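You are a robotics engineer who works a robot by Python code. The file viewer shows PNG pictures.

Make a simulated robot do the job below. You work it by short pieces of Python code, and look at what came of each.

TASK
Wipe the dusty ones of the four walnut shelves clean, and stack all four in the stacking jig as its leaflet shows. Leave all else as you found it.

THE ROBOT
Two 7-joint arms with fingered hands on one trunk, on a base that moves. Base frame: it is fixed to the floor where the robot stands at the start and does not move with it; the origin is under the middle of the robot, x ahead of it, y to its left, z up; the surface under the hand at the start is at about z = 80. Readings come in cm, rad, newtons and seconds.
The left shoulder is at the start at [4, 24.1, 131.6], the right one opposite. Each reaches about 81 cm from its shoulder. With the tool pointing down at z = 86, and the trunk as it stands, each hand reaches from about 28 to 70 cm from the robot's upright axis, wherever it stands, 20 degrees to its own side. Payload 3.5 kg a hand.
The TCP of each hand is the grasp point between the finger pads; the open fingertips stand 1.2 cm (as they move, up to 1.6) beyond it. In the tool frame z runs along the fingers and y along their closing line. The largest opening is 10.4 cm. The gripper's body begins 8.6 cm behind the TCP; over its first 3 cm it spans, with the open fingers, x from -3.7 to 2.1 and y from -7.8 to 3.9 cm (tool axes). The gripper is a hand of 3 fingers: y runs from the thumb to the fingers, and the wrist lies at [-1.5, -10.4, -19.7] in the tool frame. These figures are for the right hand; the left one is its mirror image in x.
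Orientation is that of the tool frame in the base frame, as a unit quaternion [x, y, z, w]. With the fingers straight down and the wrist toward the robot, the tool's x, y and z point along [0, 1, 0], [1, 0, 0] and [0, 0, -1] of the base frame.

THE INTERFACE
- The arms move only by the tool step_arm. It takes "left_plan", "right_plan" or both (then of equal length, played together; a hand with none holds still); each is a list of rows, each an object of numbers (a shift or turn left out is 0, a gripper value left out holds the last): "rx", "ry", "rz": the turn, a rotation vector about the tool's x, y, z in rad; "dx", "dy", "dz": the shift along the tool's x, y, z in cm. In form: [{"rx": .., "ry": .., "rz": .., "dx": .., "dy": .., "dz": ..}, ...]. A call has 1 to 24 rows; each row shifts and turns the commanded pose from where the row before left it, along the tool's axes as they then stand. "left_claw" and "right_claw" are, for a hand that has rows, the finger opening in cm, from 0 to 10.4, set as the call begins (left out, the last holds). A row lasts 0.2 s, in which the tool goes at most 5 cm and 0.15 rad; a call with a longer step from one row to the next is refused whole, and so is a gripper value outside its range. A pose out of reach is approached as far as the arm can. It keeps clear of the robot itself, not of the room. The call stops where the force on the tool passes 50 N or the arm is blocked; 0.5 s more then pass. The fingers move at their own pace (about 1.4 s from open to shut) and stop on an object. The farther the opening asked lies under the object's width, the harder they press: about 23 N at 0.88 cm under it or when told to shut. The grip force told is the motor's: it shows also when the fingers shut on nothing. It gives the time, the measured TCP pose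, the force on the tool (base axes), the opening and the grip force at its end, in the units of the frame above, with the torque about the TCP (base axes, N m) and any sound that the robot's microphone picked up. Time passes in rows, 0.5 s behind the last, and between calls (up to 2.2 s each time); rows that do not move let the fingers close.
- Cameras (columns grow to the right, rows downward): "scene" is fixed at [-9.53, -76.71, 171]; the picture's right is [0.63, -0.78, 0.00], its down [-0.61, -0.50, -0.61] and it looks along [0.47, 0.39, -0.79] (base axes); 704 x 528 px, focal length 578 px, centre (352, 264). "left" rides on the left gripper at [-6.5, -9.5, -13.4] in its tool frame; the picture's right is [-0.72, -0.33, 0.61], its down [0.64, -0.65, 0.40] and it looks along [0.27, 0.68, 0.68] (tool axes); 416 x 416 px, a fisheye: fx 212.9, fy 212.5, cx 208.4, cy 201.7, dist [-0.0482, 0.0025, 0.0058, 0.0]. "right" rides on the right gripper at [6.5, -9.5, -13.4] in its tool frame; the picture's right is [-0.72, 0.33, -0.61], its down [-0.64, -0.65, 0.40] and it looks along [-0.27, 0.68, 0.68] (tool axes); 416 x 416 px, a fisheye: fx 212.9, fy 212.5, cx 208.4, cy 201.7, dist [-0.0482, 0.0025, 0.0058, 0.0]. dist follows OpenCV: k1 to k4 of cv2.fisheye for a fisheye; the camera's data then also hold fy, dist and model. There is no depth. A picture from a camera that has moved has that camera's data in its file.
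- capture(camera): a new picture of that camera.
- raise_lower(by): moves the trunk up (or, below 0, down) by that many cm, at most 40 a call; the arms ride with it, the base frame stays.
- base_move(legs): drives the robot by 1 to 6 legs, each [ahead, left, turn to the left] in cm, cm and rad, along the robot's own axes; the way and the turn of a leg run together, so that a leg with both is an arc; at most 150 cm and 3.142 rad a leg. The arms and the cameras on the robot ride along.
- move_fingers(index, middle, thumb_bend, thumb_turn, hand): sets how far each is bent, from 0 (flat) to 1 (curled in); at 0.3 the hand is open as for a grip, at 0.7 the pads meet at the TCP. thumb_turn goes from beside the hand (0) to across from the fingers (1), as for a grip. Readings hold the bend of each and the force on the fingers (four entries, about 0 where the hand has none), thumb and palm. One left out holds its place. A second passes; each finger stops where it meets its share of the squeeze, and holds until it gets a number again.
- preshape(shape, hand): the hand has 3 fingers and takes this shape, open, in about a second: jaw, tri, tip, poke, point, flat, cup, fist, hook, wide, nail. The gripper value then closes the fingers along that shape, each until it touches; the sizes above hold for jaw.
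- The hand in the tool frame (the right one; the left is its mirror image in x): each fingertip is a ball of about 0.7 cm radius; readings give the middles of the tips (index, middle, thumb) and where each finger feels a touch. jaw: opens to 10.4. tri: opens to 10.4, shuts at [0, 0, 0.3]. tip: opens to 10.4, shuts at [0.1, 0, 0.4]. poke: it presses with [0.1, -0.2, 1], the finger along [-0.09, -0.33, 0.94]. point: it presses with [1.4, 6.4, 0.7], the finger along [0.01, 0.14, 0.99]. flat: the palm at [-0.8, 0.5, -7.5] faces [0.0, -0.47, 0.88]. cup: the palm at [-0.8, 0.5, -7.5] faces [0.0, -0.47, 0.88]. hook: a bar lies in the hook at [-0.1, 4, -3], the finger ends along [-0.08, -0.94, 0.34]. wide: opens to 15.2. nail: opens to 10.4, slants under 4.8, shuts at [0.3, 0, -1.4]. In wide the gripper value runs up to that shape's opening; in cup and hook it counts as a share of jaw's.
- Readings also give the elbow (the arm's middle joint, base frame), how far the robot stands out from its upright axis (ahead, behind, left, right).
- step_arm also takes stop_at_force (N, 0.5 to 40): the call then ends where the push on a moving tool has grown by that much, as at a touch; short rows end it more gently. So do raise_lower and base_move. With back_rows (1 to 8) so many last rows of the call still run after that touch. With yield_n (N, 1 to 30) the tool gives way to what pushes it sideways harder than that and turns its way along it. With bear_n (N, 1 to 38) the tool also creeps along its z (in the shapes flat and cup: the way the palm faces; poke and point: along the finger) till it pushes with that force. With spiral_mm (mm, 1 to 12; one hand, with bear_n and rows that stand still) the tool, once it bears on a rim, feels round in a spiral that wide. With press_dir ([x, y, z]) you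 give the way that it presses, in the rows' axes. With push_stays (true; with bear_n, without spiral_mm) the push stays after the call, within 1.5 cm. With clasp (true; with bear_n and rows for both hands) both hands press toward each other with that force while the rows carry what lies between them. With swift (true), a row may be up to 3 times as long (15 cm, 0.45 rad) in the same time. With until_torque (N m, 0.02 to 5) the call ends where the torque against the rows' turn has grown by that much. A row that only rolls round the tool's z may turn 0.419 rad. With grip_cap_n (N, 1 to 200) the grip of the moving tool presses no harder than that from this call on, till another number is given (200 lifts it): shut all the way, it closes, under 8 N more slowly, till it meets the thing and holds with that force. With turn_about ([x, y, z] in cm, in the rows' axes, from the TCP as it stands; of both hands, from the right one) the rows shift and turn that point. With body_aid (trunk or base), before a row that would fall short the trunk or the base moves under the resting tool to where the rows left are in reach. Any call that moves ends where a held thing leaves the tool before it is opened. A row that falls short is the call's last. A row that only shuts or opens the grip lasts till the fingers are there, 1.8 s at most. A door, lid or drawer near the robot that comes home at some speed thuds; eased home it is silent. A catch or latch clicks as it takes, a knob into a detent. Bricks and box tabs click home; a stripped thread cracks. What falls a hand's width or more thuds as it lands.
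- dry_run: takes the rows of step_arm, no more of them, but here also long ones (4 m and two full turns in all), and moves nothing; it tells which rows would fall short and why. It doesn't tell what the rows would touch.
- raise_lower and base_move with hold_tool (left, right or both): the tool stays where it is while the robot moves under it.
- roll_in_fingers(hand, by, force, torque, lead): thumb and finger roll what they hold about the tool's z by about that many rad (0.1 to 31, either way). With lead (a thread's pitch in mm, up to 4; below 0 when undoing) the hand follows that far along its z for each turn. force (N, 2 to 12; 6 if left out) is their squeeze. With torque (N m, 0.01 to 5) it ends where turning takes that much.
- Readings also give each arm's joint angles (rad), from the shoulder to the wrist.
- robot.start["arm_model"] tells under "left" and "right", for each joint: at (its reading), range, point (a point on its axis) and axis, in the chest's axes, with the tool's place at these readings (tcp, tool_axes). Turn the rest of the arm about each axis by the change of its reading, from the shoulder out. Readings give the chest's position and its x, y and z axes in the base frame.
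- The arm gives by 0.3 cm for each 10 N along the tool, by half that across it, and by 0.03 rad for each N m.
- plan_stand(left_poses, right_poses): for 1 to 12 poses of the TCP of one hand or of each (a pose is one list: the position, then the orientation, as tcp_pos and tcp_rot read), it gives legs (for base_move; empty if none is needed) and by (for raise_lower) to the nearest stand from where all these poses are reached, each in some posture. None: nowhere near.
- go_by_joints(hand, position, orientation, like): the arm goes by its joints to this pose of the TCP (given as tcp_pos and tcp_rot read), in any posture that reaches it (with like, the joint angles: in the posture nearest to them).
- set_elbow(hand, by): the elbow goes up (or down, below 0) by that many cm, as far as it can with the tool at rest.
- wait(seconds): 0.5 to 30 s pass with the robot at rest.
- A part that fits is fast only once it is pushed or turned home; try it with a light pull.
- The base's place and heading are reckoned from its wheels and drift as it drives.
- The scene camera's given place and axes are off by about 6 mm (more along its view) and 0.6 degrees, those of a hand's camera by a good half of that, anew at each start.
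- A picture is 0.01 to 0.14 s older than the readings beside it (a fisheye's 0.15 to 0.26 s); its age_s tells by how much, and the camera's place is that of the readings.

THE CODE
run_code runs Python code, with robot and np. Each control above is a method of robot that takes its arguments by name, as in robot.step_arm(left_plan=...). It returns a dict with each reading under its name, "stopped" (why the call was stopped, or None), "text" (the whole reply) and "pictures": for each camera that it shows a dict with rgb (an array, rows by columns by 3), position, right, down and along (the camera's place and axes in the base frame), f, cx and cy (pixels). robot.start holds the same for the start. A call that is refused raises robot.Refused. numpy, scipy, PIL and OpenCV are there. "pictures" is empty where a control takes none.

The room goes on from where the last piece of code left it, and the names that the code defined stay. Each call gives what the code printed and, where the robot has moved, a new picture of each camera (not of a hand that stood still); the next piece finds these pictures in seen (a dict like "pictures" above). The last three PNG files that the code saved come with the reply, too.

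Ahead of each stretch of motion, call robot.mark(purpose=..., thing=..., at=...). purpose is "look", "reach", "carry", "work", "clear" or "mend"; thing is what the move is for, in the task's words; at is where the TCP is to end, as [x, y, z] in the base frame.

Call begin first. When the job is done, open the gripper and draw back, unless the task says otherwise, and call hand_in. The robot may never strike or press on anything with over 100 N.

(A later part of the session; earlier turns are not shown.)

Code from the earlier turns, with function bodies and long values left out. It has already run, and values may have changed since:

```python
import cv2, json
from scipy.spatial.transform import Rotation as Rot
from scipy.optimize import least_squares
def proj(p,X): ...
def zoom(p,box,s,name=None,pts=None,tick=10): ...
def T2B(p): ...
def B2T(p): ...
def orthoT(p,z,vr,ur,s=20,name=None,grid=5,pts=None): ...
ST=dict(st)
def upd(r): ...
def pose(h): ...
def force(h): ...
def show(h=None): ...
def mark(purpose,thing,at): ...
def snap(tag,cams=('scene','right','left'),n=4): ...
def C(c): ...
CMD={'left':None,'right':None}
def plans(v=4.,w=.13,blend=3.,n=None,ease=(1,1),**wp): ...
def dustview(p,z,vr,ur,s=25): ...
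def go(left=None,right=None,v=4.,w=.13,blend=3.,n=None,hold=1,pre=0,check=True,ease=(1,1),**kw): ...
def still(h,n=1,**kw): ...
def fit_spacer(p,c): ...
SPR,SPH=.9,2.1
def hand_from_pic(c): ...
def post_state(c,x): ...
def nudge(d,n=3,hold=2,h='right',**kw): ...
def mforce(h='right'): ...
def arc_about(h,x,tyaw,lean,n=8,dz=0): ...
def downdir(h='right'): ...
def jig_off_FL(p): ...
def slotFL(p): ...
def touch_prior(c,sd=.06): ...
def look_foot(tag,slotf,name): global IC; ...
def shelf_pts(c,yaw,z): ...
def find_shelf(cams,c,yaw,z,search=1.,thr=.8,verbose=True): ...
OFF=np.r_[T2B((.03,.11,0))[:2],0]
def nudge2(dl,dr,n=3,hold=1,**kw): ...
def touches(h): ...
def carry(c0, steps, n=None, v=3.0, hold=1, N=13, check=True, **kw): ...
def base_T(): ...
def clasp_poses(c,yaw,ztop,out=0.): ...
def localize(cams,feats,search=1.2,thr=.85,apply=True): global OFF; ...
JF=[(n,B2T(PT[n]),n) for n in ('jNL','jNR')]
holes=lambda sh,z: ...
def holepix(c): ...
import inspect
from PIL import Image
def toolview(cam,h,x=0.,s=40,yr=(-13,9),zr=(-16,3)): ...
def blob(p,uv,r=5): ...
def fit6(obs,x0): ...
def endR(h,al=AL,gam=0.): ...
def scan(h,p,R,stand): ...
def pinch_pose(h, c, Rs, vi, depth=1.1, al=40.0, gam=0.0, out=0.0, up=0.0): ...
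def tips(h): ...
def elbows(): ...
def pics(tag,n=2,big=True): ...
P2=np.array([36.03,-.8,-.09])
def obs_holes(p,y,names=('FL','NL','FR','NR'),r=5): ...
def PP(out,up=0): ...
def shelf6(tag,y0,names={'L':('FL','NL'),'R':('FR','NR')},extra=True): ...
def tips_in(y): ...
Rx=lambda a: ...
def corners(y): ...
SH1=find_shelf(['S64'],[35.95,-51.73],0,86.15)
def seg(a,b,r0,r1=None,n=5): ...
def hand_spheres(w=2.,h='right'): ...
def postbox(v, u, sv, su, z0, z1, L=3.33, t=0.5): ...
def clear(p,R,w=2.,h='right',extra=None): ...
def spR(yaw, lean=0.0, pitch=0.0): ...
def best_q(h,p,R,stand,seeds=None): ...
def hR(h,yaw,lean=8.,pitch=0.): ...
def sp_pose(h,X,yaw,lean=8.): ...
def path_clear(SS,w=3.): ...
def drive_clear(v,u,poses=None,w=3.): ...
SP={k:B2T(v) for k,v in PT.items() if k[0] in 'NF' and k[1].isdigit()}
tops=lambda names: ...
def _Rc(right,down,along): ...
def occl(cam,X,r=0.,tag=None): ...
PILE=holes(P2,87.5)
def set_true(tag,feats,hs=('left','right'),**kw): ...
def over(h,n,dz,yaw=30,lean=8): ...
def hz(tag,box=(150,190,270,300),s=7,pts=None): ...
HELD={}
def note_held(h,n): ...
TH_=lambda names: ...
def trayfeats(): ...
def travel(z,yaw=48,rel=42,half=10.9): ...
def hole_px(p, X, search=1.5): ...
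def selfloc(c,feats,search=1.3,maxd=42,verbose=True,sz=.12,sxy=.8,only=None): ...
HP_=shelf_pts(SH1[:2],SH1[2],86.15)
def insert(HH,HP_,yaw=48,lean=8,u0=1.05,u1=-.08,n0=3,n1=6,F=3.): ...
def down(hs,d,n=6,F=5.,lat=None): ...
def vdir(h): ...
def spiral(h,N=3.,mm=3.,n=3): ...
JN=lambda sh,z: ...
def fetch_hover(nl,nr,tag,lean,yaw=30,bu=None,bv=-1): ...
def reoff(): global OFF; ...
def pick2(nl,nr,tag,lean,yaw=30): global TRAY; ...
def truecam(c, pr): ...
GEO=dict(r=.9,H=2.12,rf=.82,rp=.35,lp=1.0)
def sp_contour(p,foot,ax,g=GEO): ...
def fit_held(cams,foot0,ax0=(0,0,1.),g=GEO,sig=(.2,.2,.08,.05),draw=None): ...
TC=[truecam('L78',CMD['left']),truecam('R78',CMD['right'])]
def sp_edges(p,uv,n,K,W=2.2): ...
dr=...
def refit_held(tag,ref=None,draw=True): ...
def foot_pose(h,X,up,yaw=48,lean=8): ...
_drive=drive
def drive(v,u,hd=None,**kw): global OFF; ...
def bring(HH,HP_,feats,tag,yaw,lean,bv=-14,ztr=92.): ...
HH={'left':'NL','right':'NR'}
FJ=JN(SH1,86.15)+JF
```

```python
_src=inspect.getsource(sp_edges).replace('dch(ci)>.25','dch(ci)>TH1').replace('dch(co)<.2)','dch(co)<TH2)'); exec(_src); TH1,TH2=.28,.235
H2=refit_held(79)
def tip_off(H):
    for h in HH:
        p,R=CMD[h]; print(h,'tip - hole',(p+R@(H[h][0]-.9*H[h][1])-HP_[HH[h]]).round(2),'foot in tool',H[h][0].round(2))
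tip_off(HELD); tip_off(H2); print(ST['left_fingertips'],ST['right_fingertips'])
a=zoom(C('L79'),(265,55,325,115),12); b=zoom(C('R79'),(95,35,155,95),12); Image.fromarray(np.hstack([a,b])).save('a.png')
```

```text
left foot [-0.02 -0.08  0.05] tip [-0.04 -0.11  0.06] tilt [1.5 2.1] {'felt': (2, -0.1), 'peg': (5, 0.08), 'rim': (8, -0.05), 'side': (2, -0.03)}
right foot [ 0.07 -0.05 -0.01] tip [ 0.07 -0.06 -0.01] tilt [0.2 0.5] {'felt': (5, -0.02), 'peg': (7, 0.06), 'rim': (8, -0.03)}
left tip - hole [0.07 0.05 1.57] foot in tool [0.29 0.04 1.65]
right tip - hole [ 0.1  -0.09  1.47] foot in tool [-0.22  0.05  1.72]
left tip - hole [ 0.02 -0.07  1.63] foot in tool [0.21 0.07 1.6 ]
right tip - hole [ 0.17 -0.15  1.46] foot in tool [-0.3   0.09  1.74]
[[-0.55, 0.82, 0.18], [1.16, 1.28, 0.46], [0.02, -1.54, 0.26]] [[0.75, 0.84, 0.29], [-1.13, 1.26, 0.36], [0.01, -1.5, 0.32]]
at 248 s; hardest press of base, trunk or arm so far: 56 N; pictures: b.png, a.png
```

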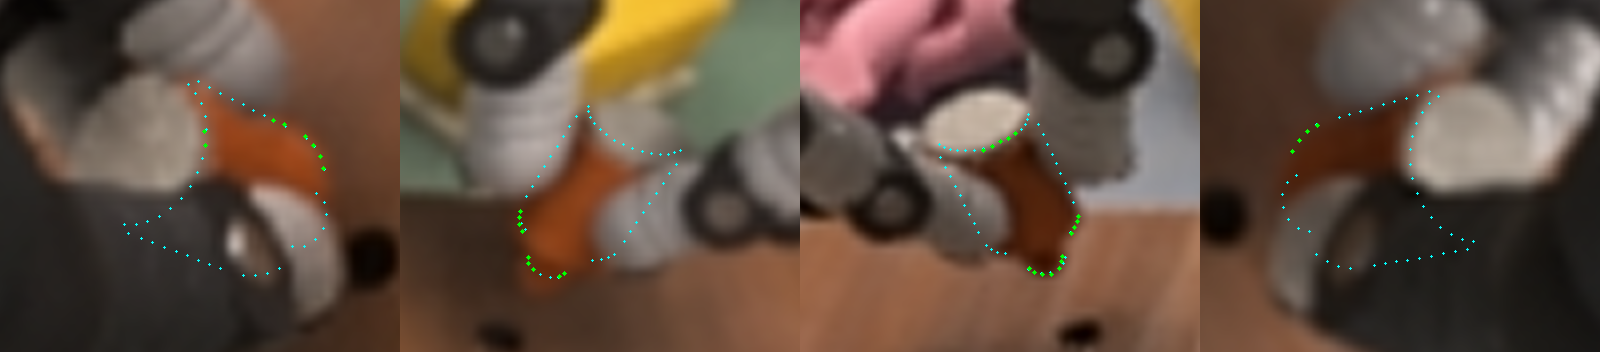

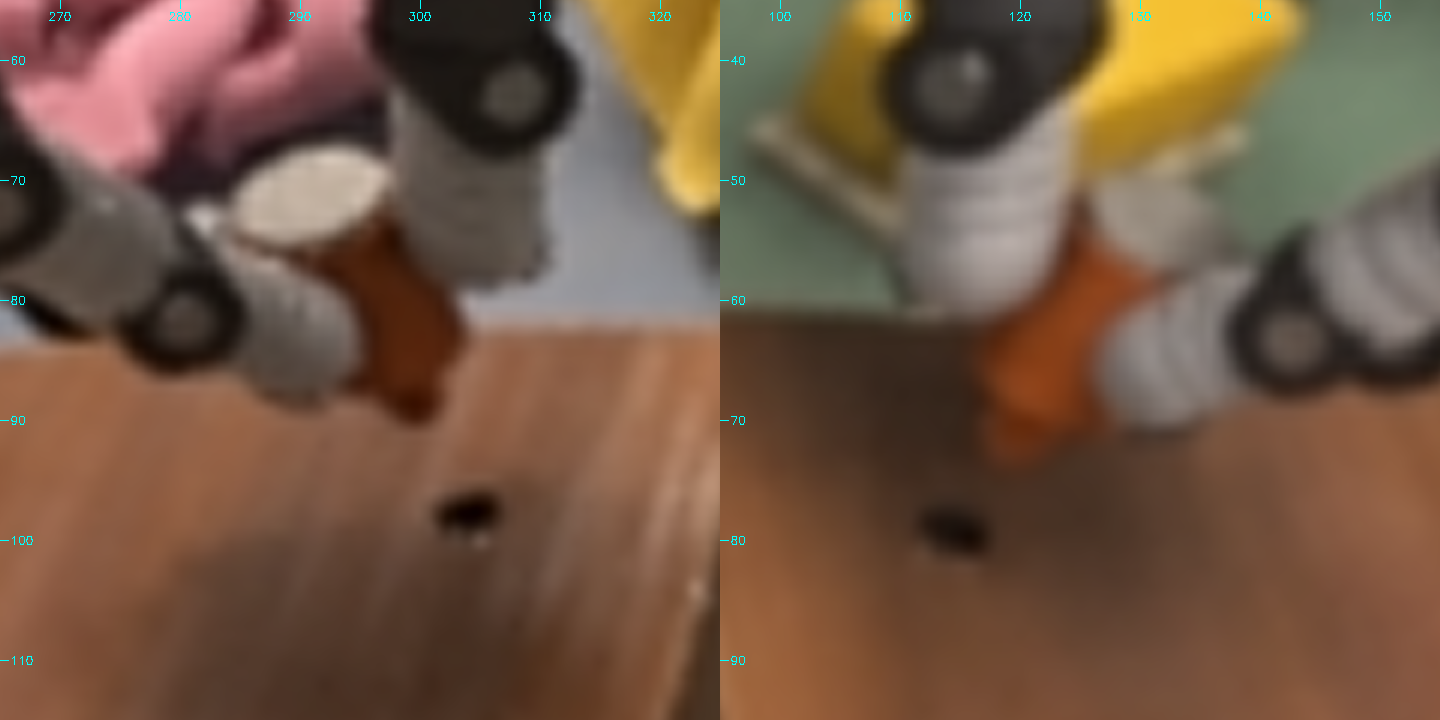

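```python
def mix(A,B,w): 
    return {h:(A[h][0]*(1-w)+B[h][0]*w,(A[h][1]*(1-w)+B[h][1]*w)/np.linalg.norm(A[h][1]*(1-w)+B[h][1]*w)) for h in A}
def centre(up=1.2):
    W={}
    for h in HH:
        p,R=CMD[h]; tip=HELD[h][0]-.9*HELD[h][1]; W[h]=[(HP_[HH[h]]+[0,0,up-.9]-R@tip,R)]
    return go(**W,n=3,hold=0,check=False)
def seat(tag,feats):
    for h in ('right','left'): spiral(h,3.,3.,2); print('    ',[l for l in ST['text'].split('\n') if 'since' in l])
    snap(tag,n=4); set_true(tag,feats,search=.9)
    for h in HH: print(h,'foot - hole',(CMD[h][0]+CMD[h][1]@HELD[h][0]-HP_[HH[h]]).round(2))
    hz(tag)
HELD.update(mix(HELD,H2,.75))
mark('work','spacers',foot_pose('right',HP_[HH['right']],0,30,0)[0])
centre()
JT=lambda hp,names:[('t'+n,hp[n]+[0,0,2.12],'top') for n in names]
seat(80,JT(HP_,('FL','FR'))+JF)
```

```text
right moved [-0.31  0.23 -1.6 ] F [0.7 0.2 0.8] dt 18.9 | ['chest axes: [[0.9634, -0.2533, -0.0872], [0.2543, 0.9671, 0.0001], [0.0843, -0.0223, 0.9962]]', 'hardest press of base, trunk or arm so far: 56 N', 'stops so far: 1']
     ['the right tool went since the first touch: [-0.2, 0.16, -0.08]']
left moved [-0.12 -0.34 -1.09] F [-0.1 -0.   0.9] dt 12.8 | ['hardest press of base, trunk or arm so far: 56 N', 'stops so far: 1', 'stopped in row 2 (left hand): it sank and bears again, or is held from two sides; the commanded pose is now the measured one']
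     ['the left tool went since the first touch: [-0.26, -0.25, -1.05]']
L80 no features
    left [ 30.69 -41.12  88.03] [-30.1  -2.5   0. ]
R80 no features
    right [ 30.98 -61.72  88.  ] [30.3 -6.1 -3.8]
left foot - hole [-0.35 -0.3   0.26]
right foot - hole [-0.2   0.58  0.15]
at 280 s; hardest press of base, trunk or arm so far: 56 N; pictures: scene, right, left, a.png
```

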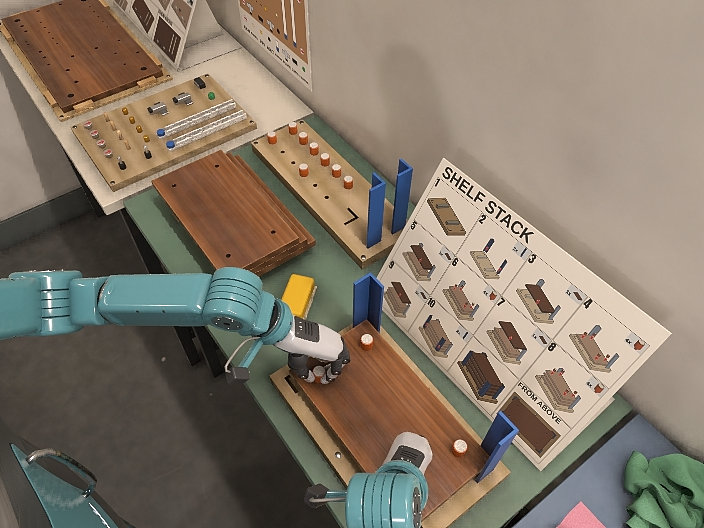

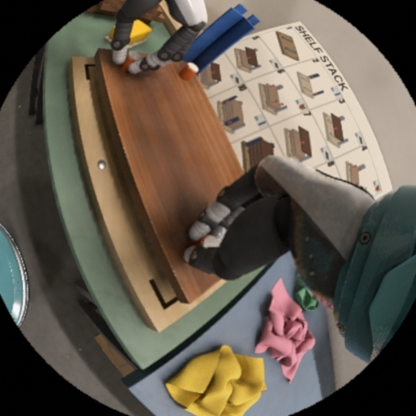

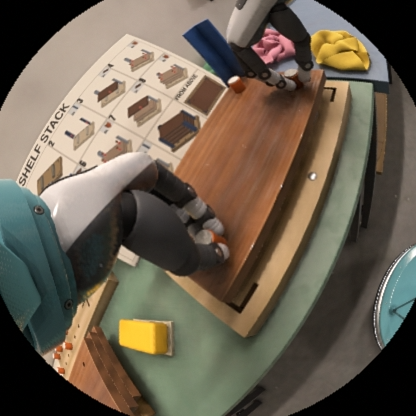

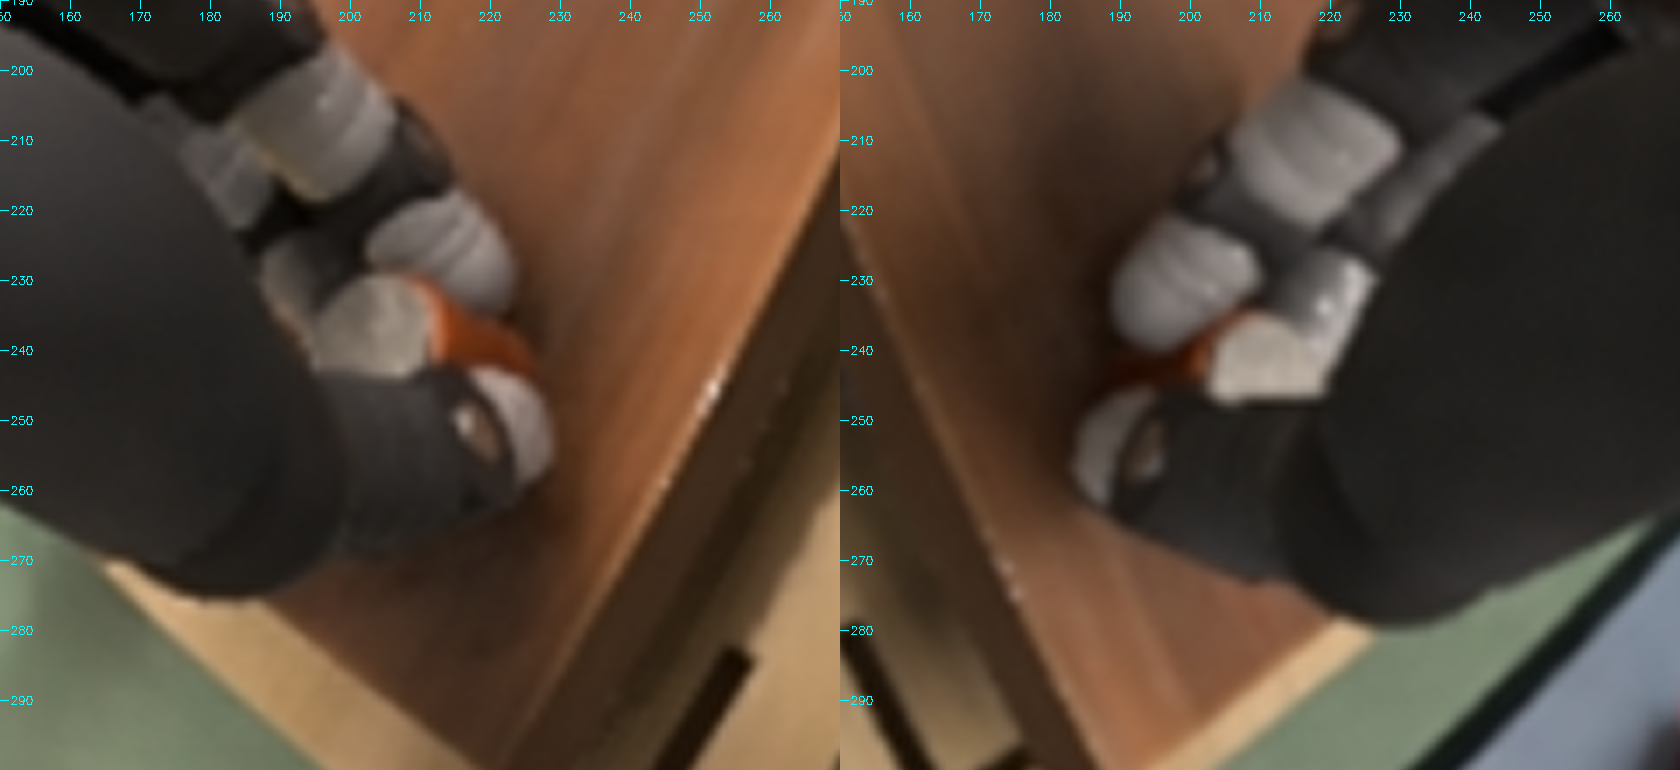

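```python
GP={'right':np.array([-.12,.1,.37]),'left':np.array([.12,.1,.37])}
p0={h:pose(h)[0] for h in HH}
r=still('both',2,bear_n=4); print({h:((pose(h)[0]-p0[h]).round(2),force(h).round(1)) for h in HH})
mark('clear','spacers',pose('right')[0]+[-1,0,5])
W={h:[(pose(h)[0]+[0,0,3.4],pose(h)[1],1.),(pose(h)[0]+[-1,(1 if h=='left' else -1)*1.5,5.5],pose(h)[1])] for h in HH}
r=go(**W,v=3,pre=2,hold=1,left_claw=4.2,right_claw=4.2); show(); pics(81,6)
def check_sp(hp,cams):
    for n in hp:
        o=[]
        for c in cams:
            p=C(c); X=hp[n]+[0,0,2.12]
            if occl(p,X,.9): continue
            q,rm=fit_spacer(p,X); o.append((c,(q-X)[:2].round(2).tolist(),round(rm)))
        print(n,o)
check_sp(HP_,['S81','L81','R81'])
```

```text
{'left': (array([-0.04, -0.03, -0.04]), array([-0.2, -0.1,  2.9])), 'right': (array([ 0.16, -0.28,  0.1 ]), array([-1.9, -1.2,  3.7]))}
left [ 29.81 -39.45  93.33] ypr [-30.1  -2.4   0. ] F [-0.6  0.2 -0.4] Tq [0.01, 0.01, 0.0] open 4.24 grip 0.0 ff [0.0, 0.1, 0.0, 0.1, 0.0, 0.0]
    q [0.574, 0.565, -0.661, 2.025, 0.628, -1.356, 0.342] elbow [  3.5 -13.7 103.9]
right [ 29.92 -63.49  93.29] ypr [30.3 -6.1 -3.9] F [ 0.  -0.8 -0.2] Tq [0.0, 0.01, -0.02] open 4.31 grip 0.1 ff [0.0, 0.0, 0.0, 0.0, 0.0, 0.0]
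    q [0.648, 0.459, -0.764, 2.005, 0.463, -1.525, 0.354] elbow [  5.9 -87.8 103.4]
    stopped: None t 284.2 []
FL [('S81', [0.01, -0.06], 17), ('R81', [0.22, 0.56], 22)]
NL [('S81', [0.02, -0.04], 16), ('L81', [0.08, 0.02], 11), ('R81', [0.11, 0.58], 10)]
FR [('S81', [0.01, -0.03], 16), ('L81', [0.27, -0.12], 17)]
NR [('L81', [0.1, -0.14], 14), ('R81', [0.15, 0.23], 9)]
at 284 s; hardest press of base, trunk or arm so far: 56 N; pictures: scene, right, left, s.png, h.png
```

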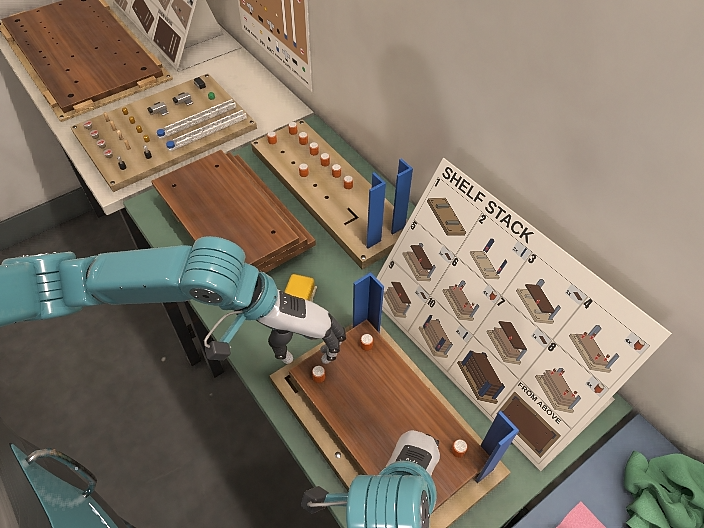

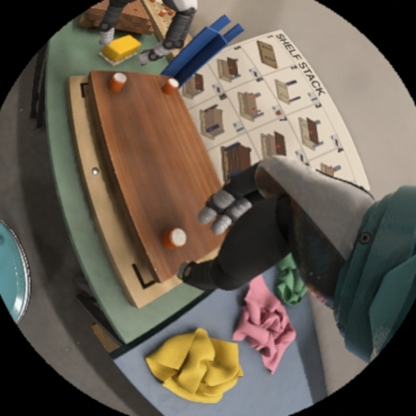

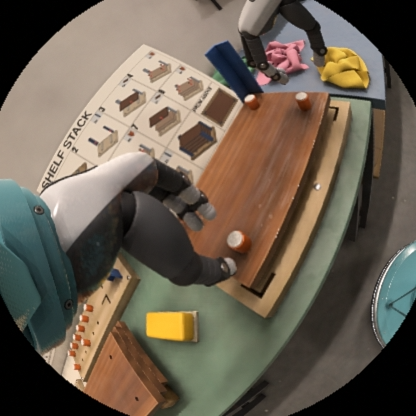

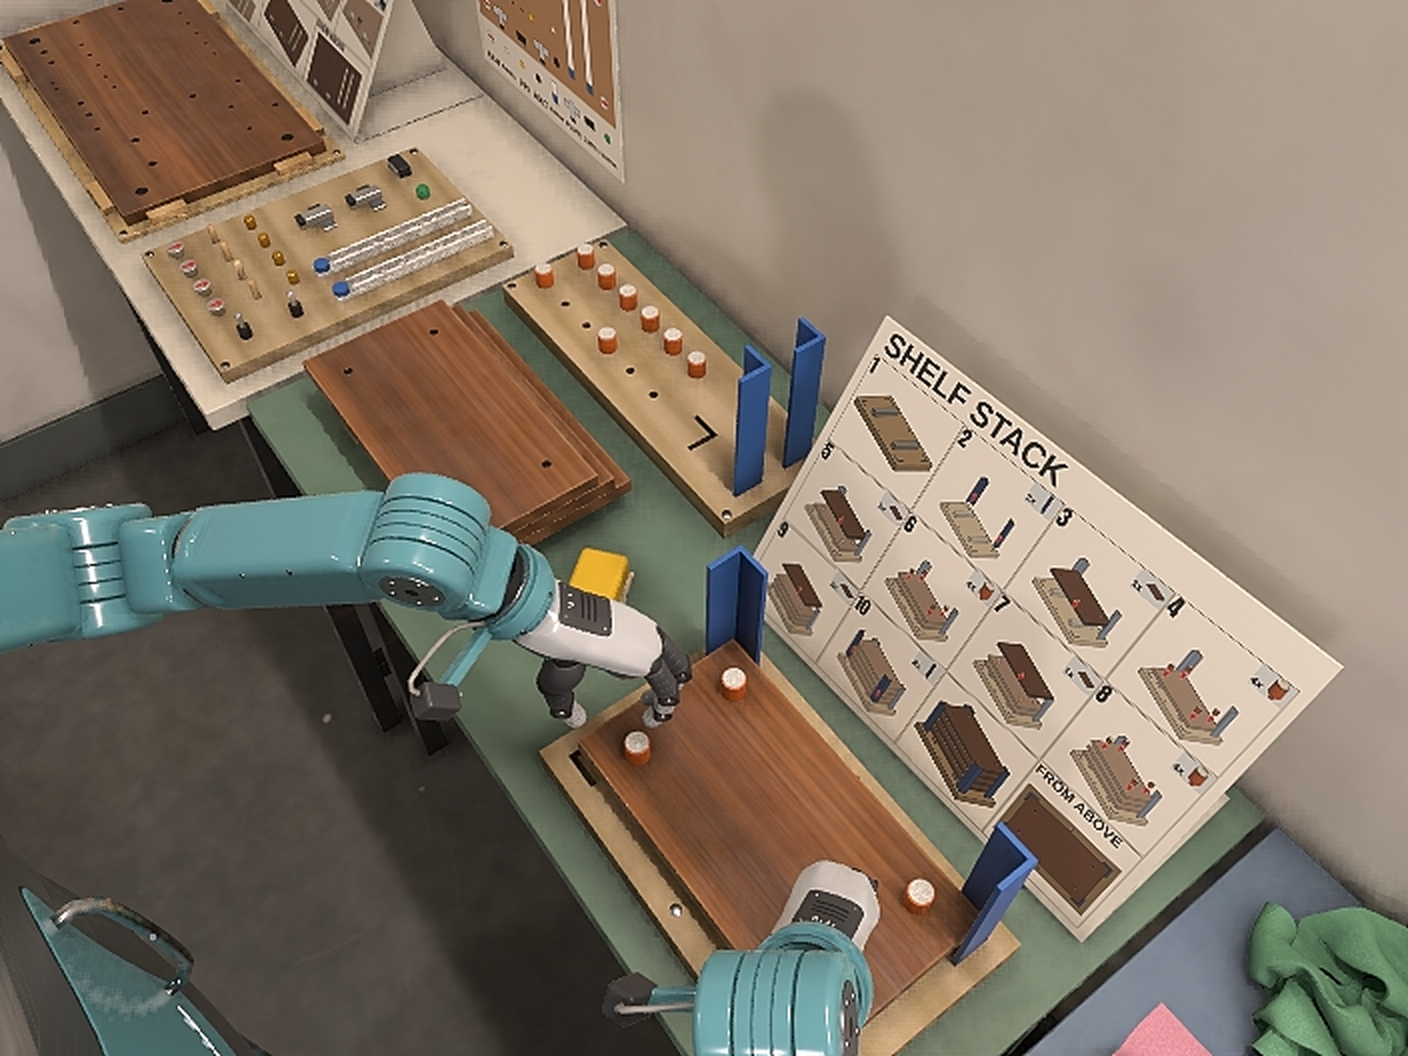

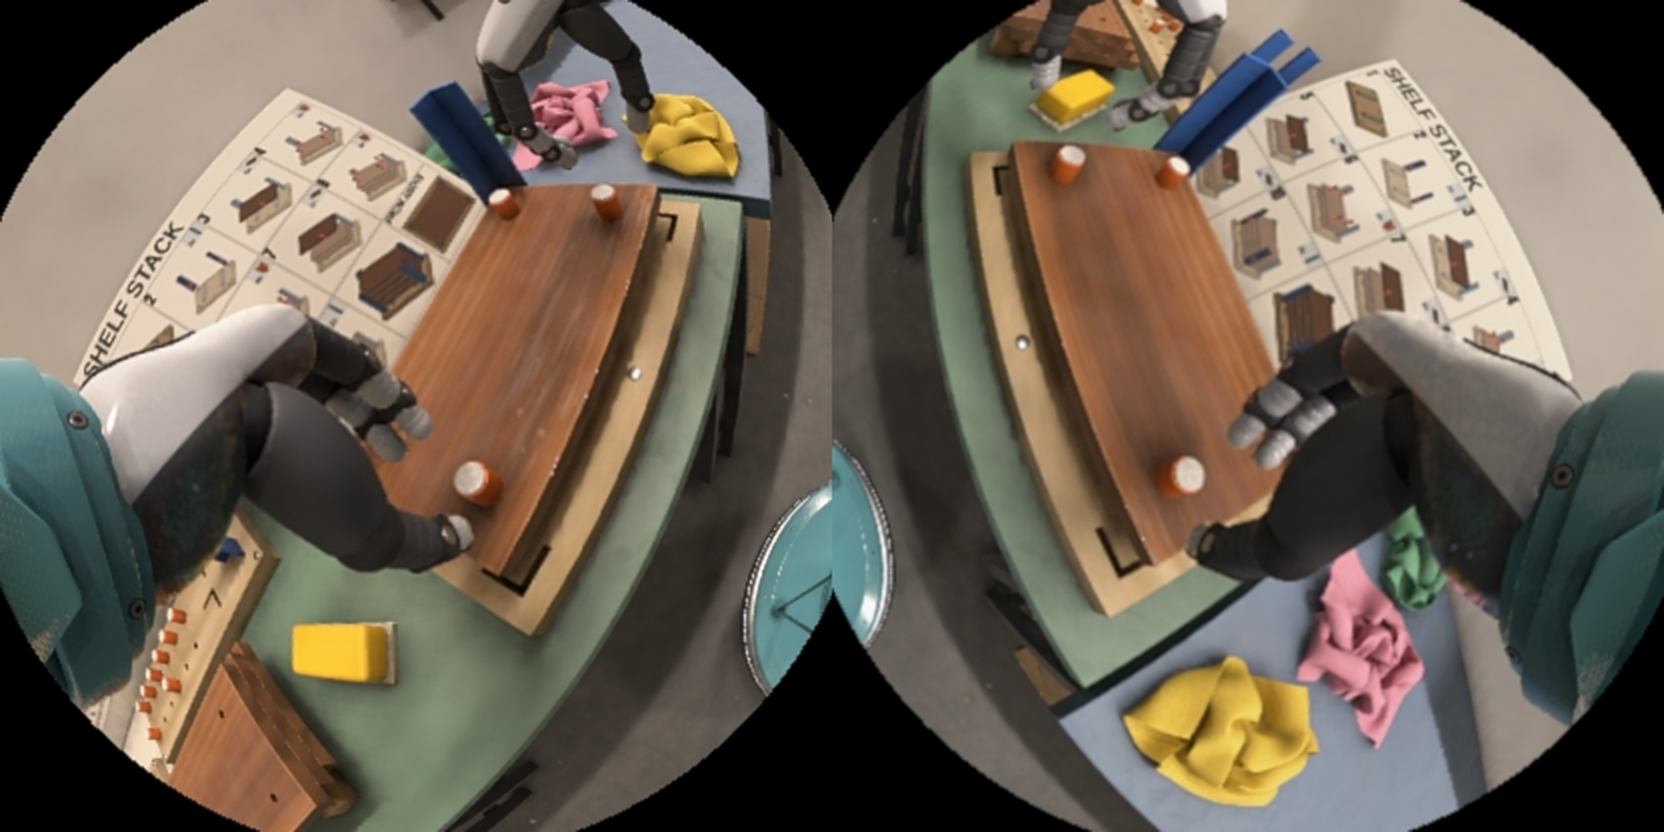

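```python
GAM=-5.; ALP=38.
def pile_hover(sh,ztop,bv=-14.):
    b,_=base_T(); CMD['left']=CMD['right']=None
    TP={h:(np.array([b[0]+45,b[1]+s*16.2,ztravel]),endR(h,ALP,GAM)) for h,s in (('left',1),('right',-1))}
    pl,SS=plans(4,.14,3,None,(1,1),**{h:[TP[h]] for h in TP}); path_clear(SS,4.2); drive_clear(bv,sh[1],TP,4.2)
    go(**{h:[TP[h]] for h in TP},v=4,w=.14,hold=0,left_claw=4.2,right_claw=4.2); elbows()
    drive(bv,sh[1],0); CMD['left']=CMD['right']=None
    W={h:[(np.array([sh[0]+.35,sh[1]+s*16.2,ztop+3.2]),endR(h,ALP,GAM))] for h,s in (('left',1),('right',-1))}
    go(**W,v=3,hold=2); show(); elbows()
set_true(81,JT(HP_,HP_)+JF); reoff()
mark('reach','shelf 2',[36.4,-17,90.7])
r=upd(robot.raise_lower(by=6)); ztravel=94.
pile_hover(P2,87.5); pics(82,6)
set_true(82,PILE+trayfeats()); check_sp(HP_,['S82'])
```

```text
L81 ['tNL', 'tNR'] shift [-0.02 -0.03 -0.08] turn [0.06 0.   0.01] res px [0.  0.1]
    left [ 29.83 -39.52  93.2 ] [-30.   -2.4  -0. ]
R81 ['tNL', 'tNR'] shift [ 0.03 -0.25 -0.25] turn [-0.06  0.   -0.12] res px [0.1 0.1]
    right [ 30.03 -63.54  92.93] [30.1 -6.1 -4. ]
left min clearance (5.9, 'FL') row 7 [ 29.4 -38.1  96.8]
right min clearance (5.68, 'FR') row 7 [ 29.5 -65.8  96.8]
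hand-hand 14.33
left min clearance (10.41, 'FL') row 0 [ 28.9 -36.3  94. ]
right min clearance (7.83, 'FL') row 23 [ 30.6 -27.7  94. ]
hand-hand 26.99
elbows rel. base [array([ 18.,  33., 107.]), array([ 18., -32., 107.])] ['hardest press of base, trunk or arm so far: 56 N']
base (array([-14.23561564,   1.30663091]), np.float64(0.07866266049984962)) None t 292.9
left [36.37 15.33 90.79] ypr [ 85.2  -0.2 -52. ] F [-0.5 -0.  -0.6] Tq [-0.02, -0.03, 0.03] open 4.24 grip 0.0 ff [0.0, 0.0, 0.0, 0.1, 0.0, 0.0]
    q [0.644, 0.23, -0.361, 1.246, 0.649, -1.695, 1.777] elbow [  8.3  30.2 109.1]
right [ 36.34 -17.05  90.64] ypr [-85.    0.2 -52.3] F [-0.3  0.7 -0.5] Tq [-0.04, -0.01, 0.03] open 4.31 grip 0.0 ff [0.1, 0.0, 0.0, 0.0, 0.0, 0.0]
    q [0.616, 0.262, -0.29, 1.26, 0.642, -1.712, 1.719] elbow [  8.  -30.6 108.9]
    stopped: None t 294.3 []
elbows rel. base [array([ 23.,  30., 109.]), array([ 22., -31., 109.])] ['hardest press of base, trunk or arm so far: 56 N']
L82 ['FL', 'FR', 'NR', 'N3', 'hN1', 'hN2', 'hN4', 'hN5'] shift [ 0.18  0.09 -0.01] turn [-0.32  0.05 -0.71] res px [0.5 0.2 0.3 0.2 0.  0.1 0.2 0.1]
    left [36.65 15.42 90.83] [ 84.3  -0.  -52.3]
R82 ['FL', 'NL', 'FR', 'hN4', 'hN5'] shift [ 0.15  0.16 -0.06] turn [ 0.13  0.09 -0.14] res px [0.2 0.2 0.2 0.2 0.1]
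    right [ 36.42 -16.81  90.51] [-85.1   0.1 -52.2]
FL [('S82', [0.01, -0.08], 17)]
NL [('S82', [0.0, -0.04], 17)]
FR [('S82', [0.01, -0.03], 16)]
NR [('S82', [-0.0, -0.09], 16)]
at 294 s; hardest press of base, trunk or arm so far: 56 N; pictures: scene, right, left, s.png, h.png
```

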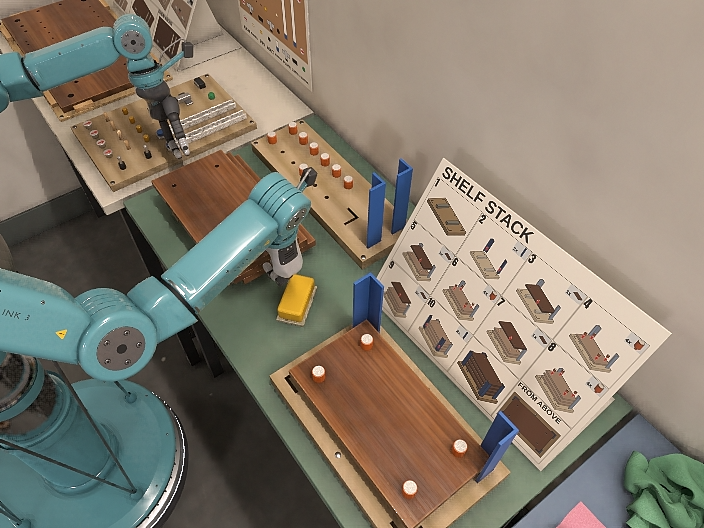

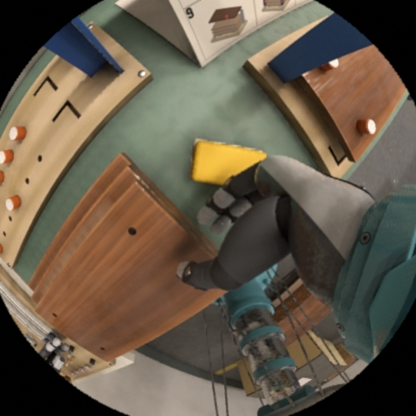

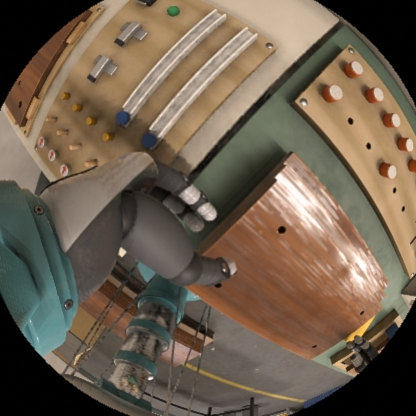

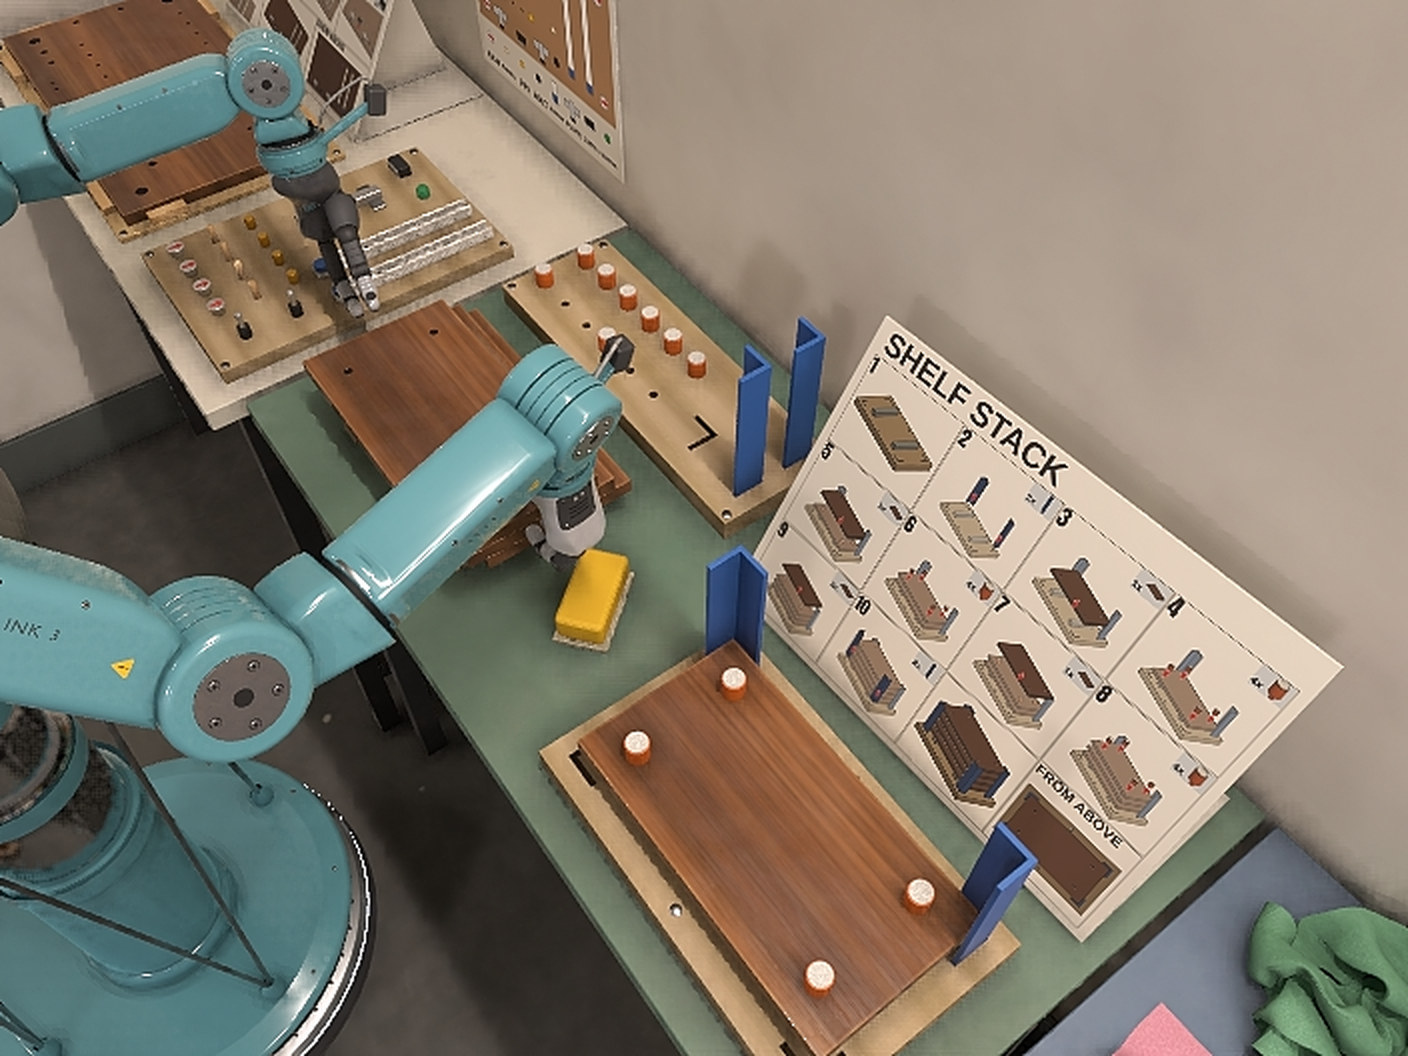

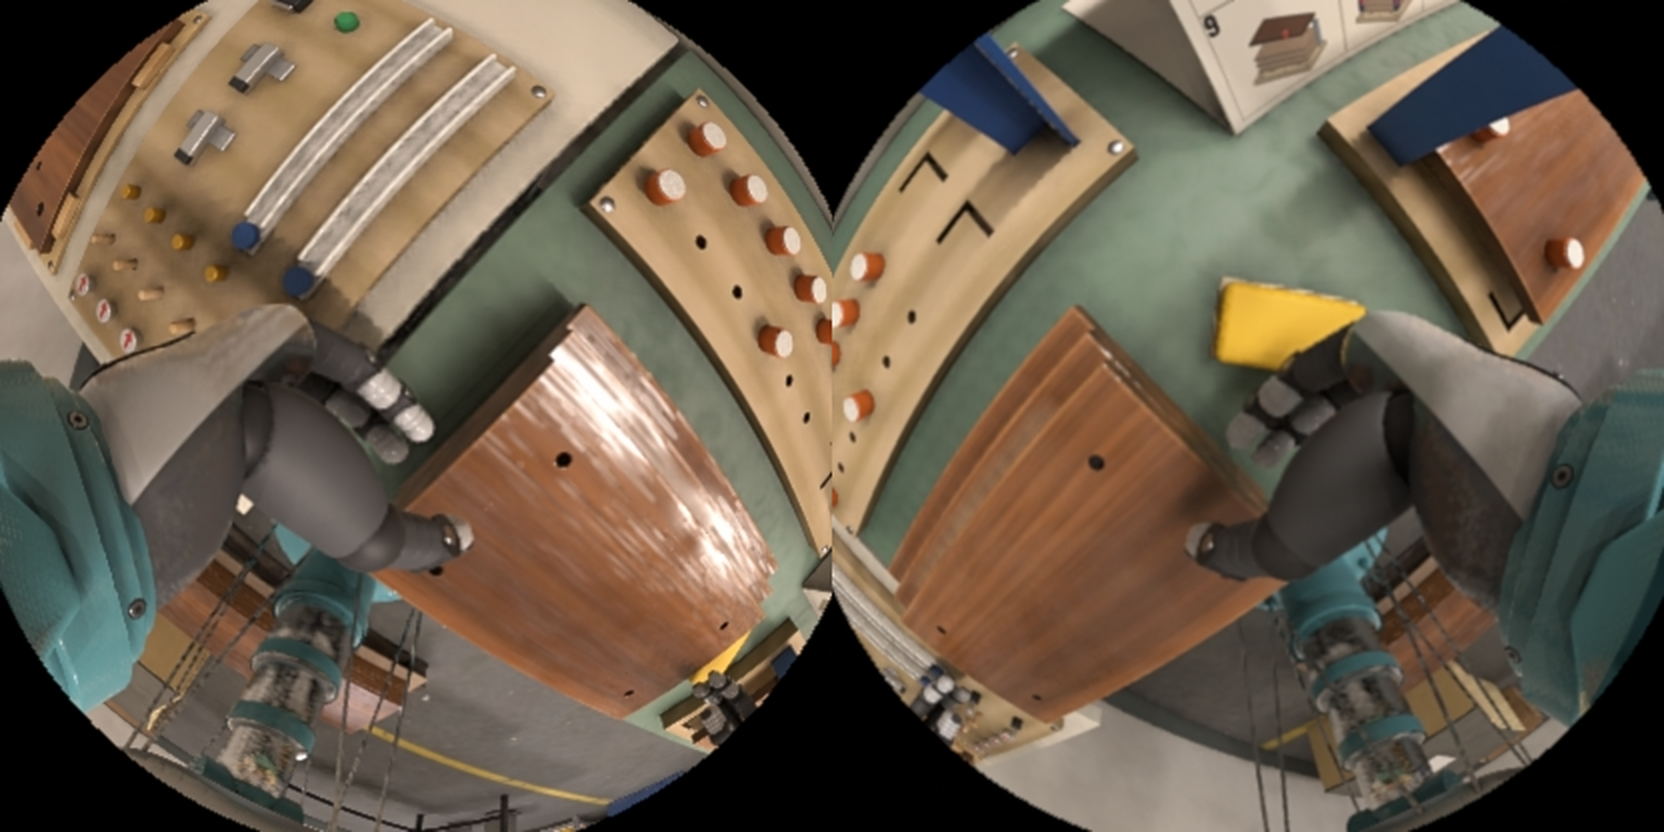

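```python
a=np.hstack([dustview(C('S82'),86.15,(27,45),(-68,-35.5),22),dustview(C('S81'),87.5,(27,49),(-17,15.5),22)[:396]])
b=np.hstack([orthoT(C('S82'),86.15,(27,45),(-68,-35.5),22,grid=0),orthoT(C('S81'),87.5,(27,49),(-17,15.5),22,grid=0)[:396]])
Image.fromarray(np.vstack([a,b])).save('a.png')
TR=truecam('R82',CMD['right']); TL=truecam('L82',CMD['left'])
Image.fromarray(np.vstack([np.hstack([orthoT(p,z,(31,45),(-30,-14),30,grid=2) for p in (C('S82'),TR,C('L64'))]) for z in (83.2,84.)])).save('b.png')
Image.fromarray(np.hstack([orthoT(TL,87.5,(30,50),(8,26),40,grid=1),orthoT(TR,87.5,(30,50),(-26,-8),40,grid=1)])).save('c.png')
```

```text
at 294 s; hardest press of base, trunk or arm so far: 56 N; pictures: a.png, b.png, c.png
```

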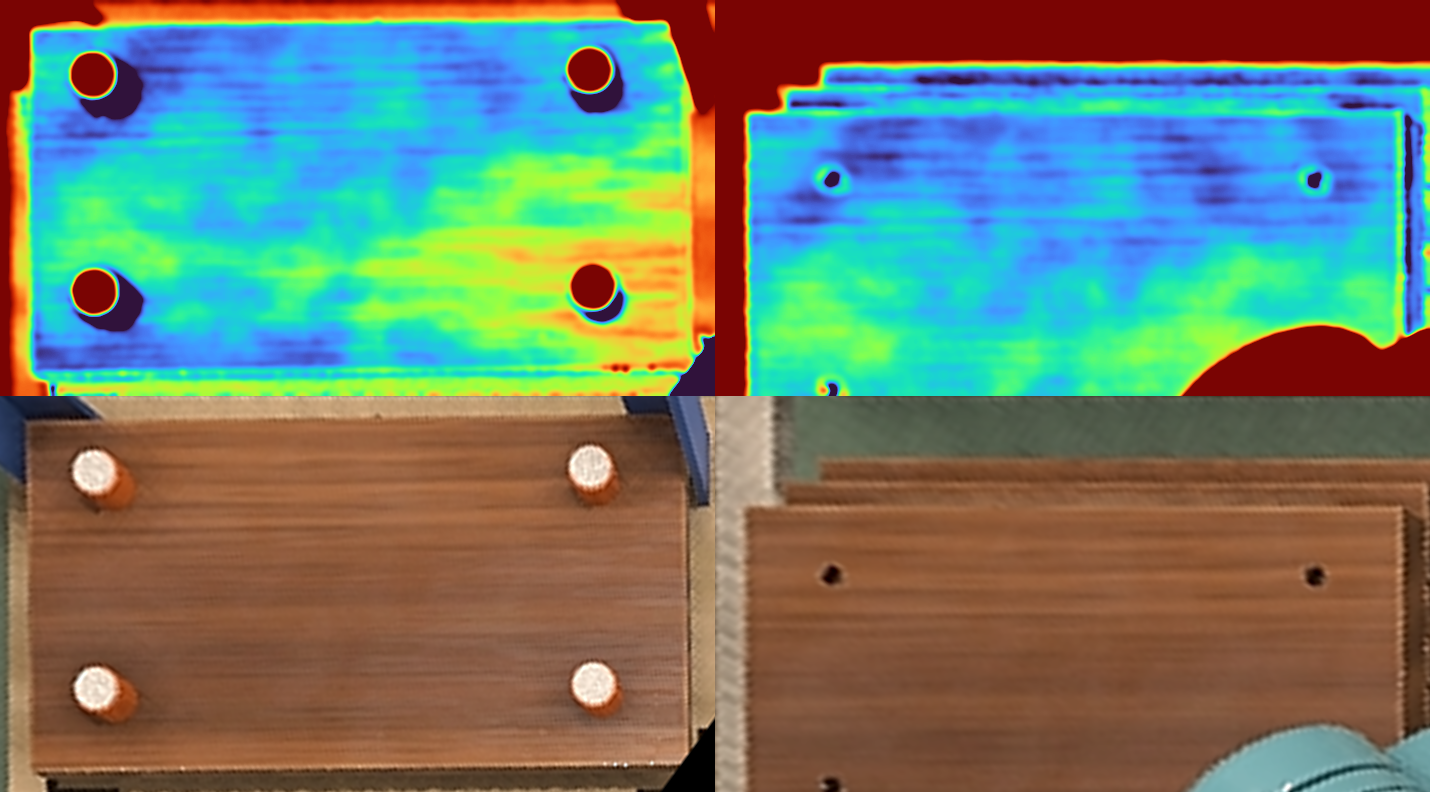

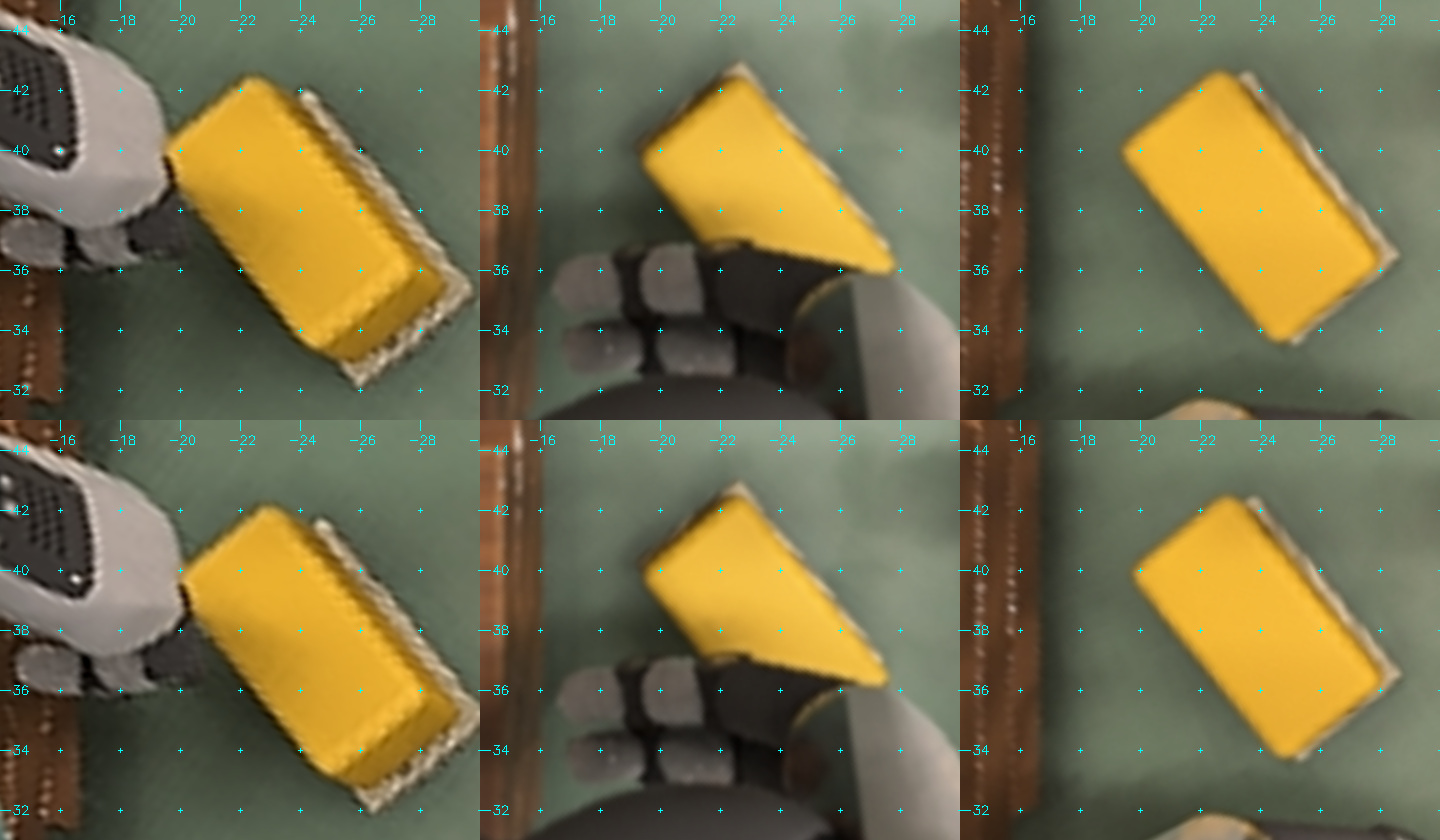

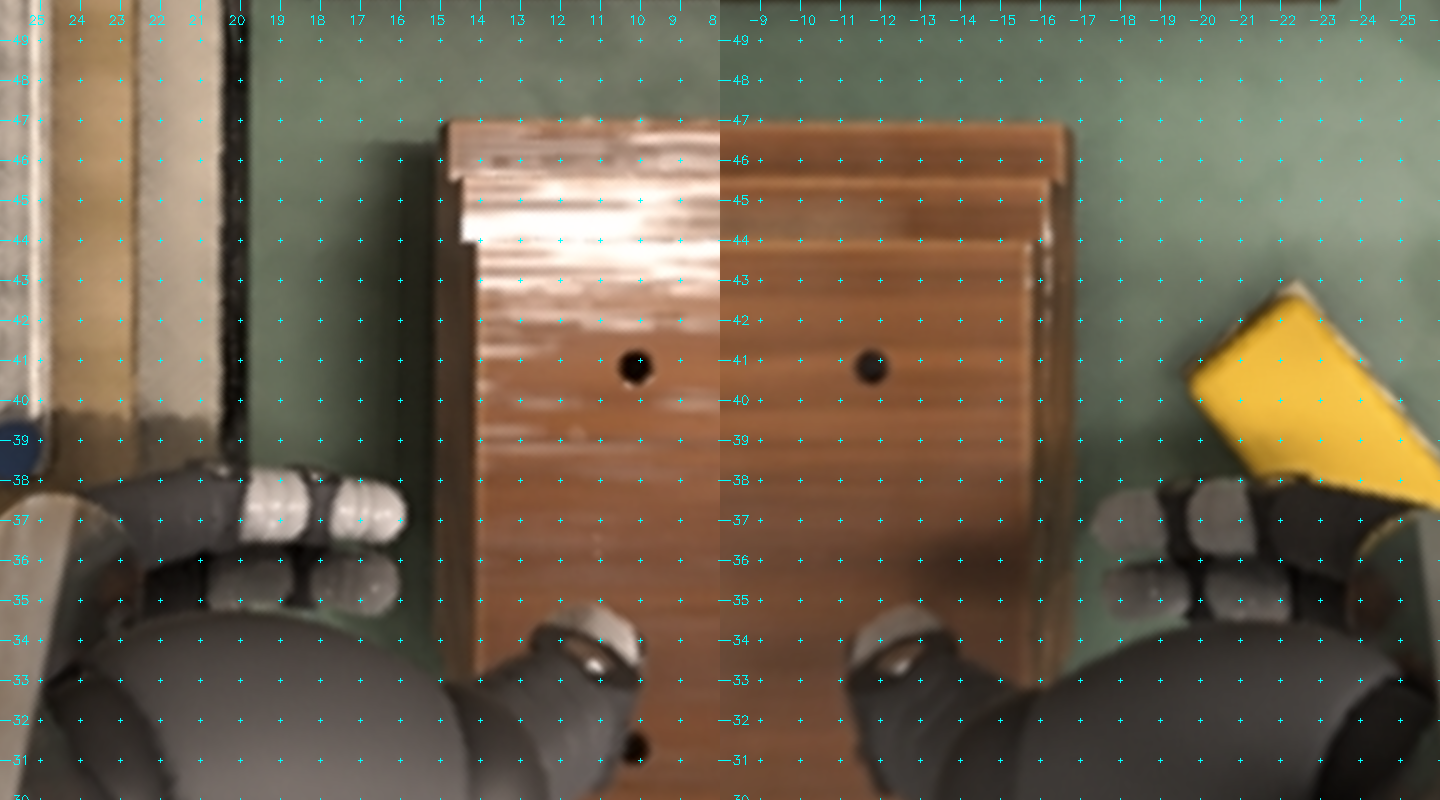

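```python
def shelf_img(p,c,yaw,z,s=22):
    a=8.5-np.arange(int(17*s))/s; b=15.5-np.arange(int(31*s))/s; Bq,Aq=np.meshgrid(b,a)
    X=np.stack([Aq,Bq,0*Aq],-1)@Rot.from_euler('z',yaw,degrees=True).as_matrix().T+np.r_[c[:2],z]
    uv=proj(p,T2B(X)).astype(np.float32); return cv2.remap(p['rgb'],uv[...,0],uv[...,1],cv2.INTER_CUBIC)
def dmap(o):
    o=cv2.GaussianBlur(o.astype(np.float32),(0,0),3); q=o[...,2]/(o[...,0]+1); m=np.clip((q-.33)/(.68-.33),0,1)
    return cv2.applyColorMap((m*255).astype(np.uint8),cv2.COLORMAP_TURBO)[...,::-1]
ims=[]
for k,c,z in (('S',(34.2,-.85),89.1),('S45',(34.5,-.6),89.1),('S75',P2,87.5)):
    sh=find_shelf([k],c,0,z,search=1.8,verbose=False); sh=np.r_[c[:2],0] if sh is None else sh
    o=shelf_img(C(k),sh,sh[2],z); ims.append(np.hstack([o,dmap(o)]))
Image.fromarray(np.vstack(ims)).save('a.png')
ims=[]
for k in ('R81','L81','R70'):
    o=shelf_img(C(k),SH1,SH1[2],86.15); ims.append(np.hstack([o,dmap(o)]))
Image.fromarray(np.vstack(ims)).save('b.png')
```

```text
shelf [35.71  0.04  3.72] res 0.01
shelf [36.04 -0.78 -0.04] res 0.04
at 294 s; hardest press of base, trunk or arm so far: 56 N; pictures: a.png, b.png
```

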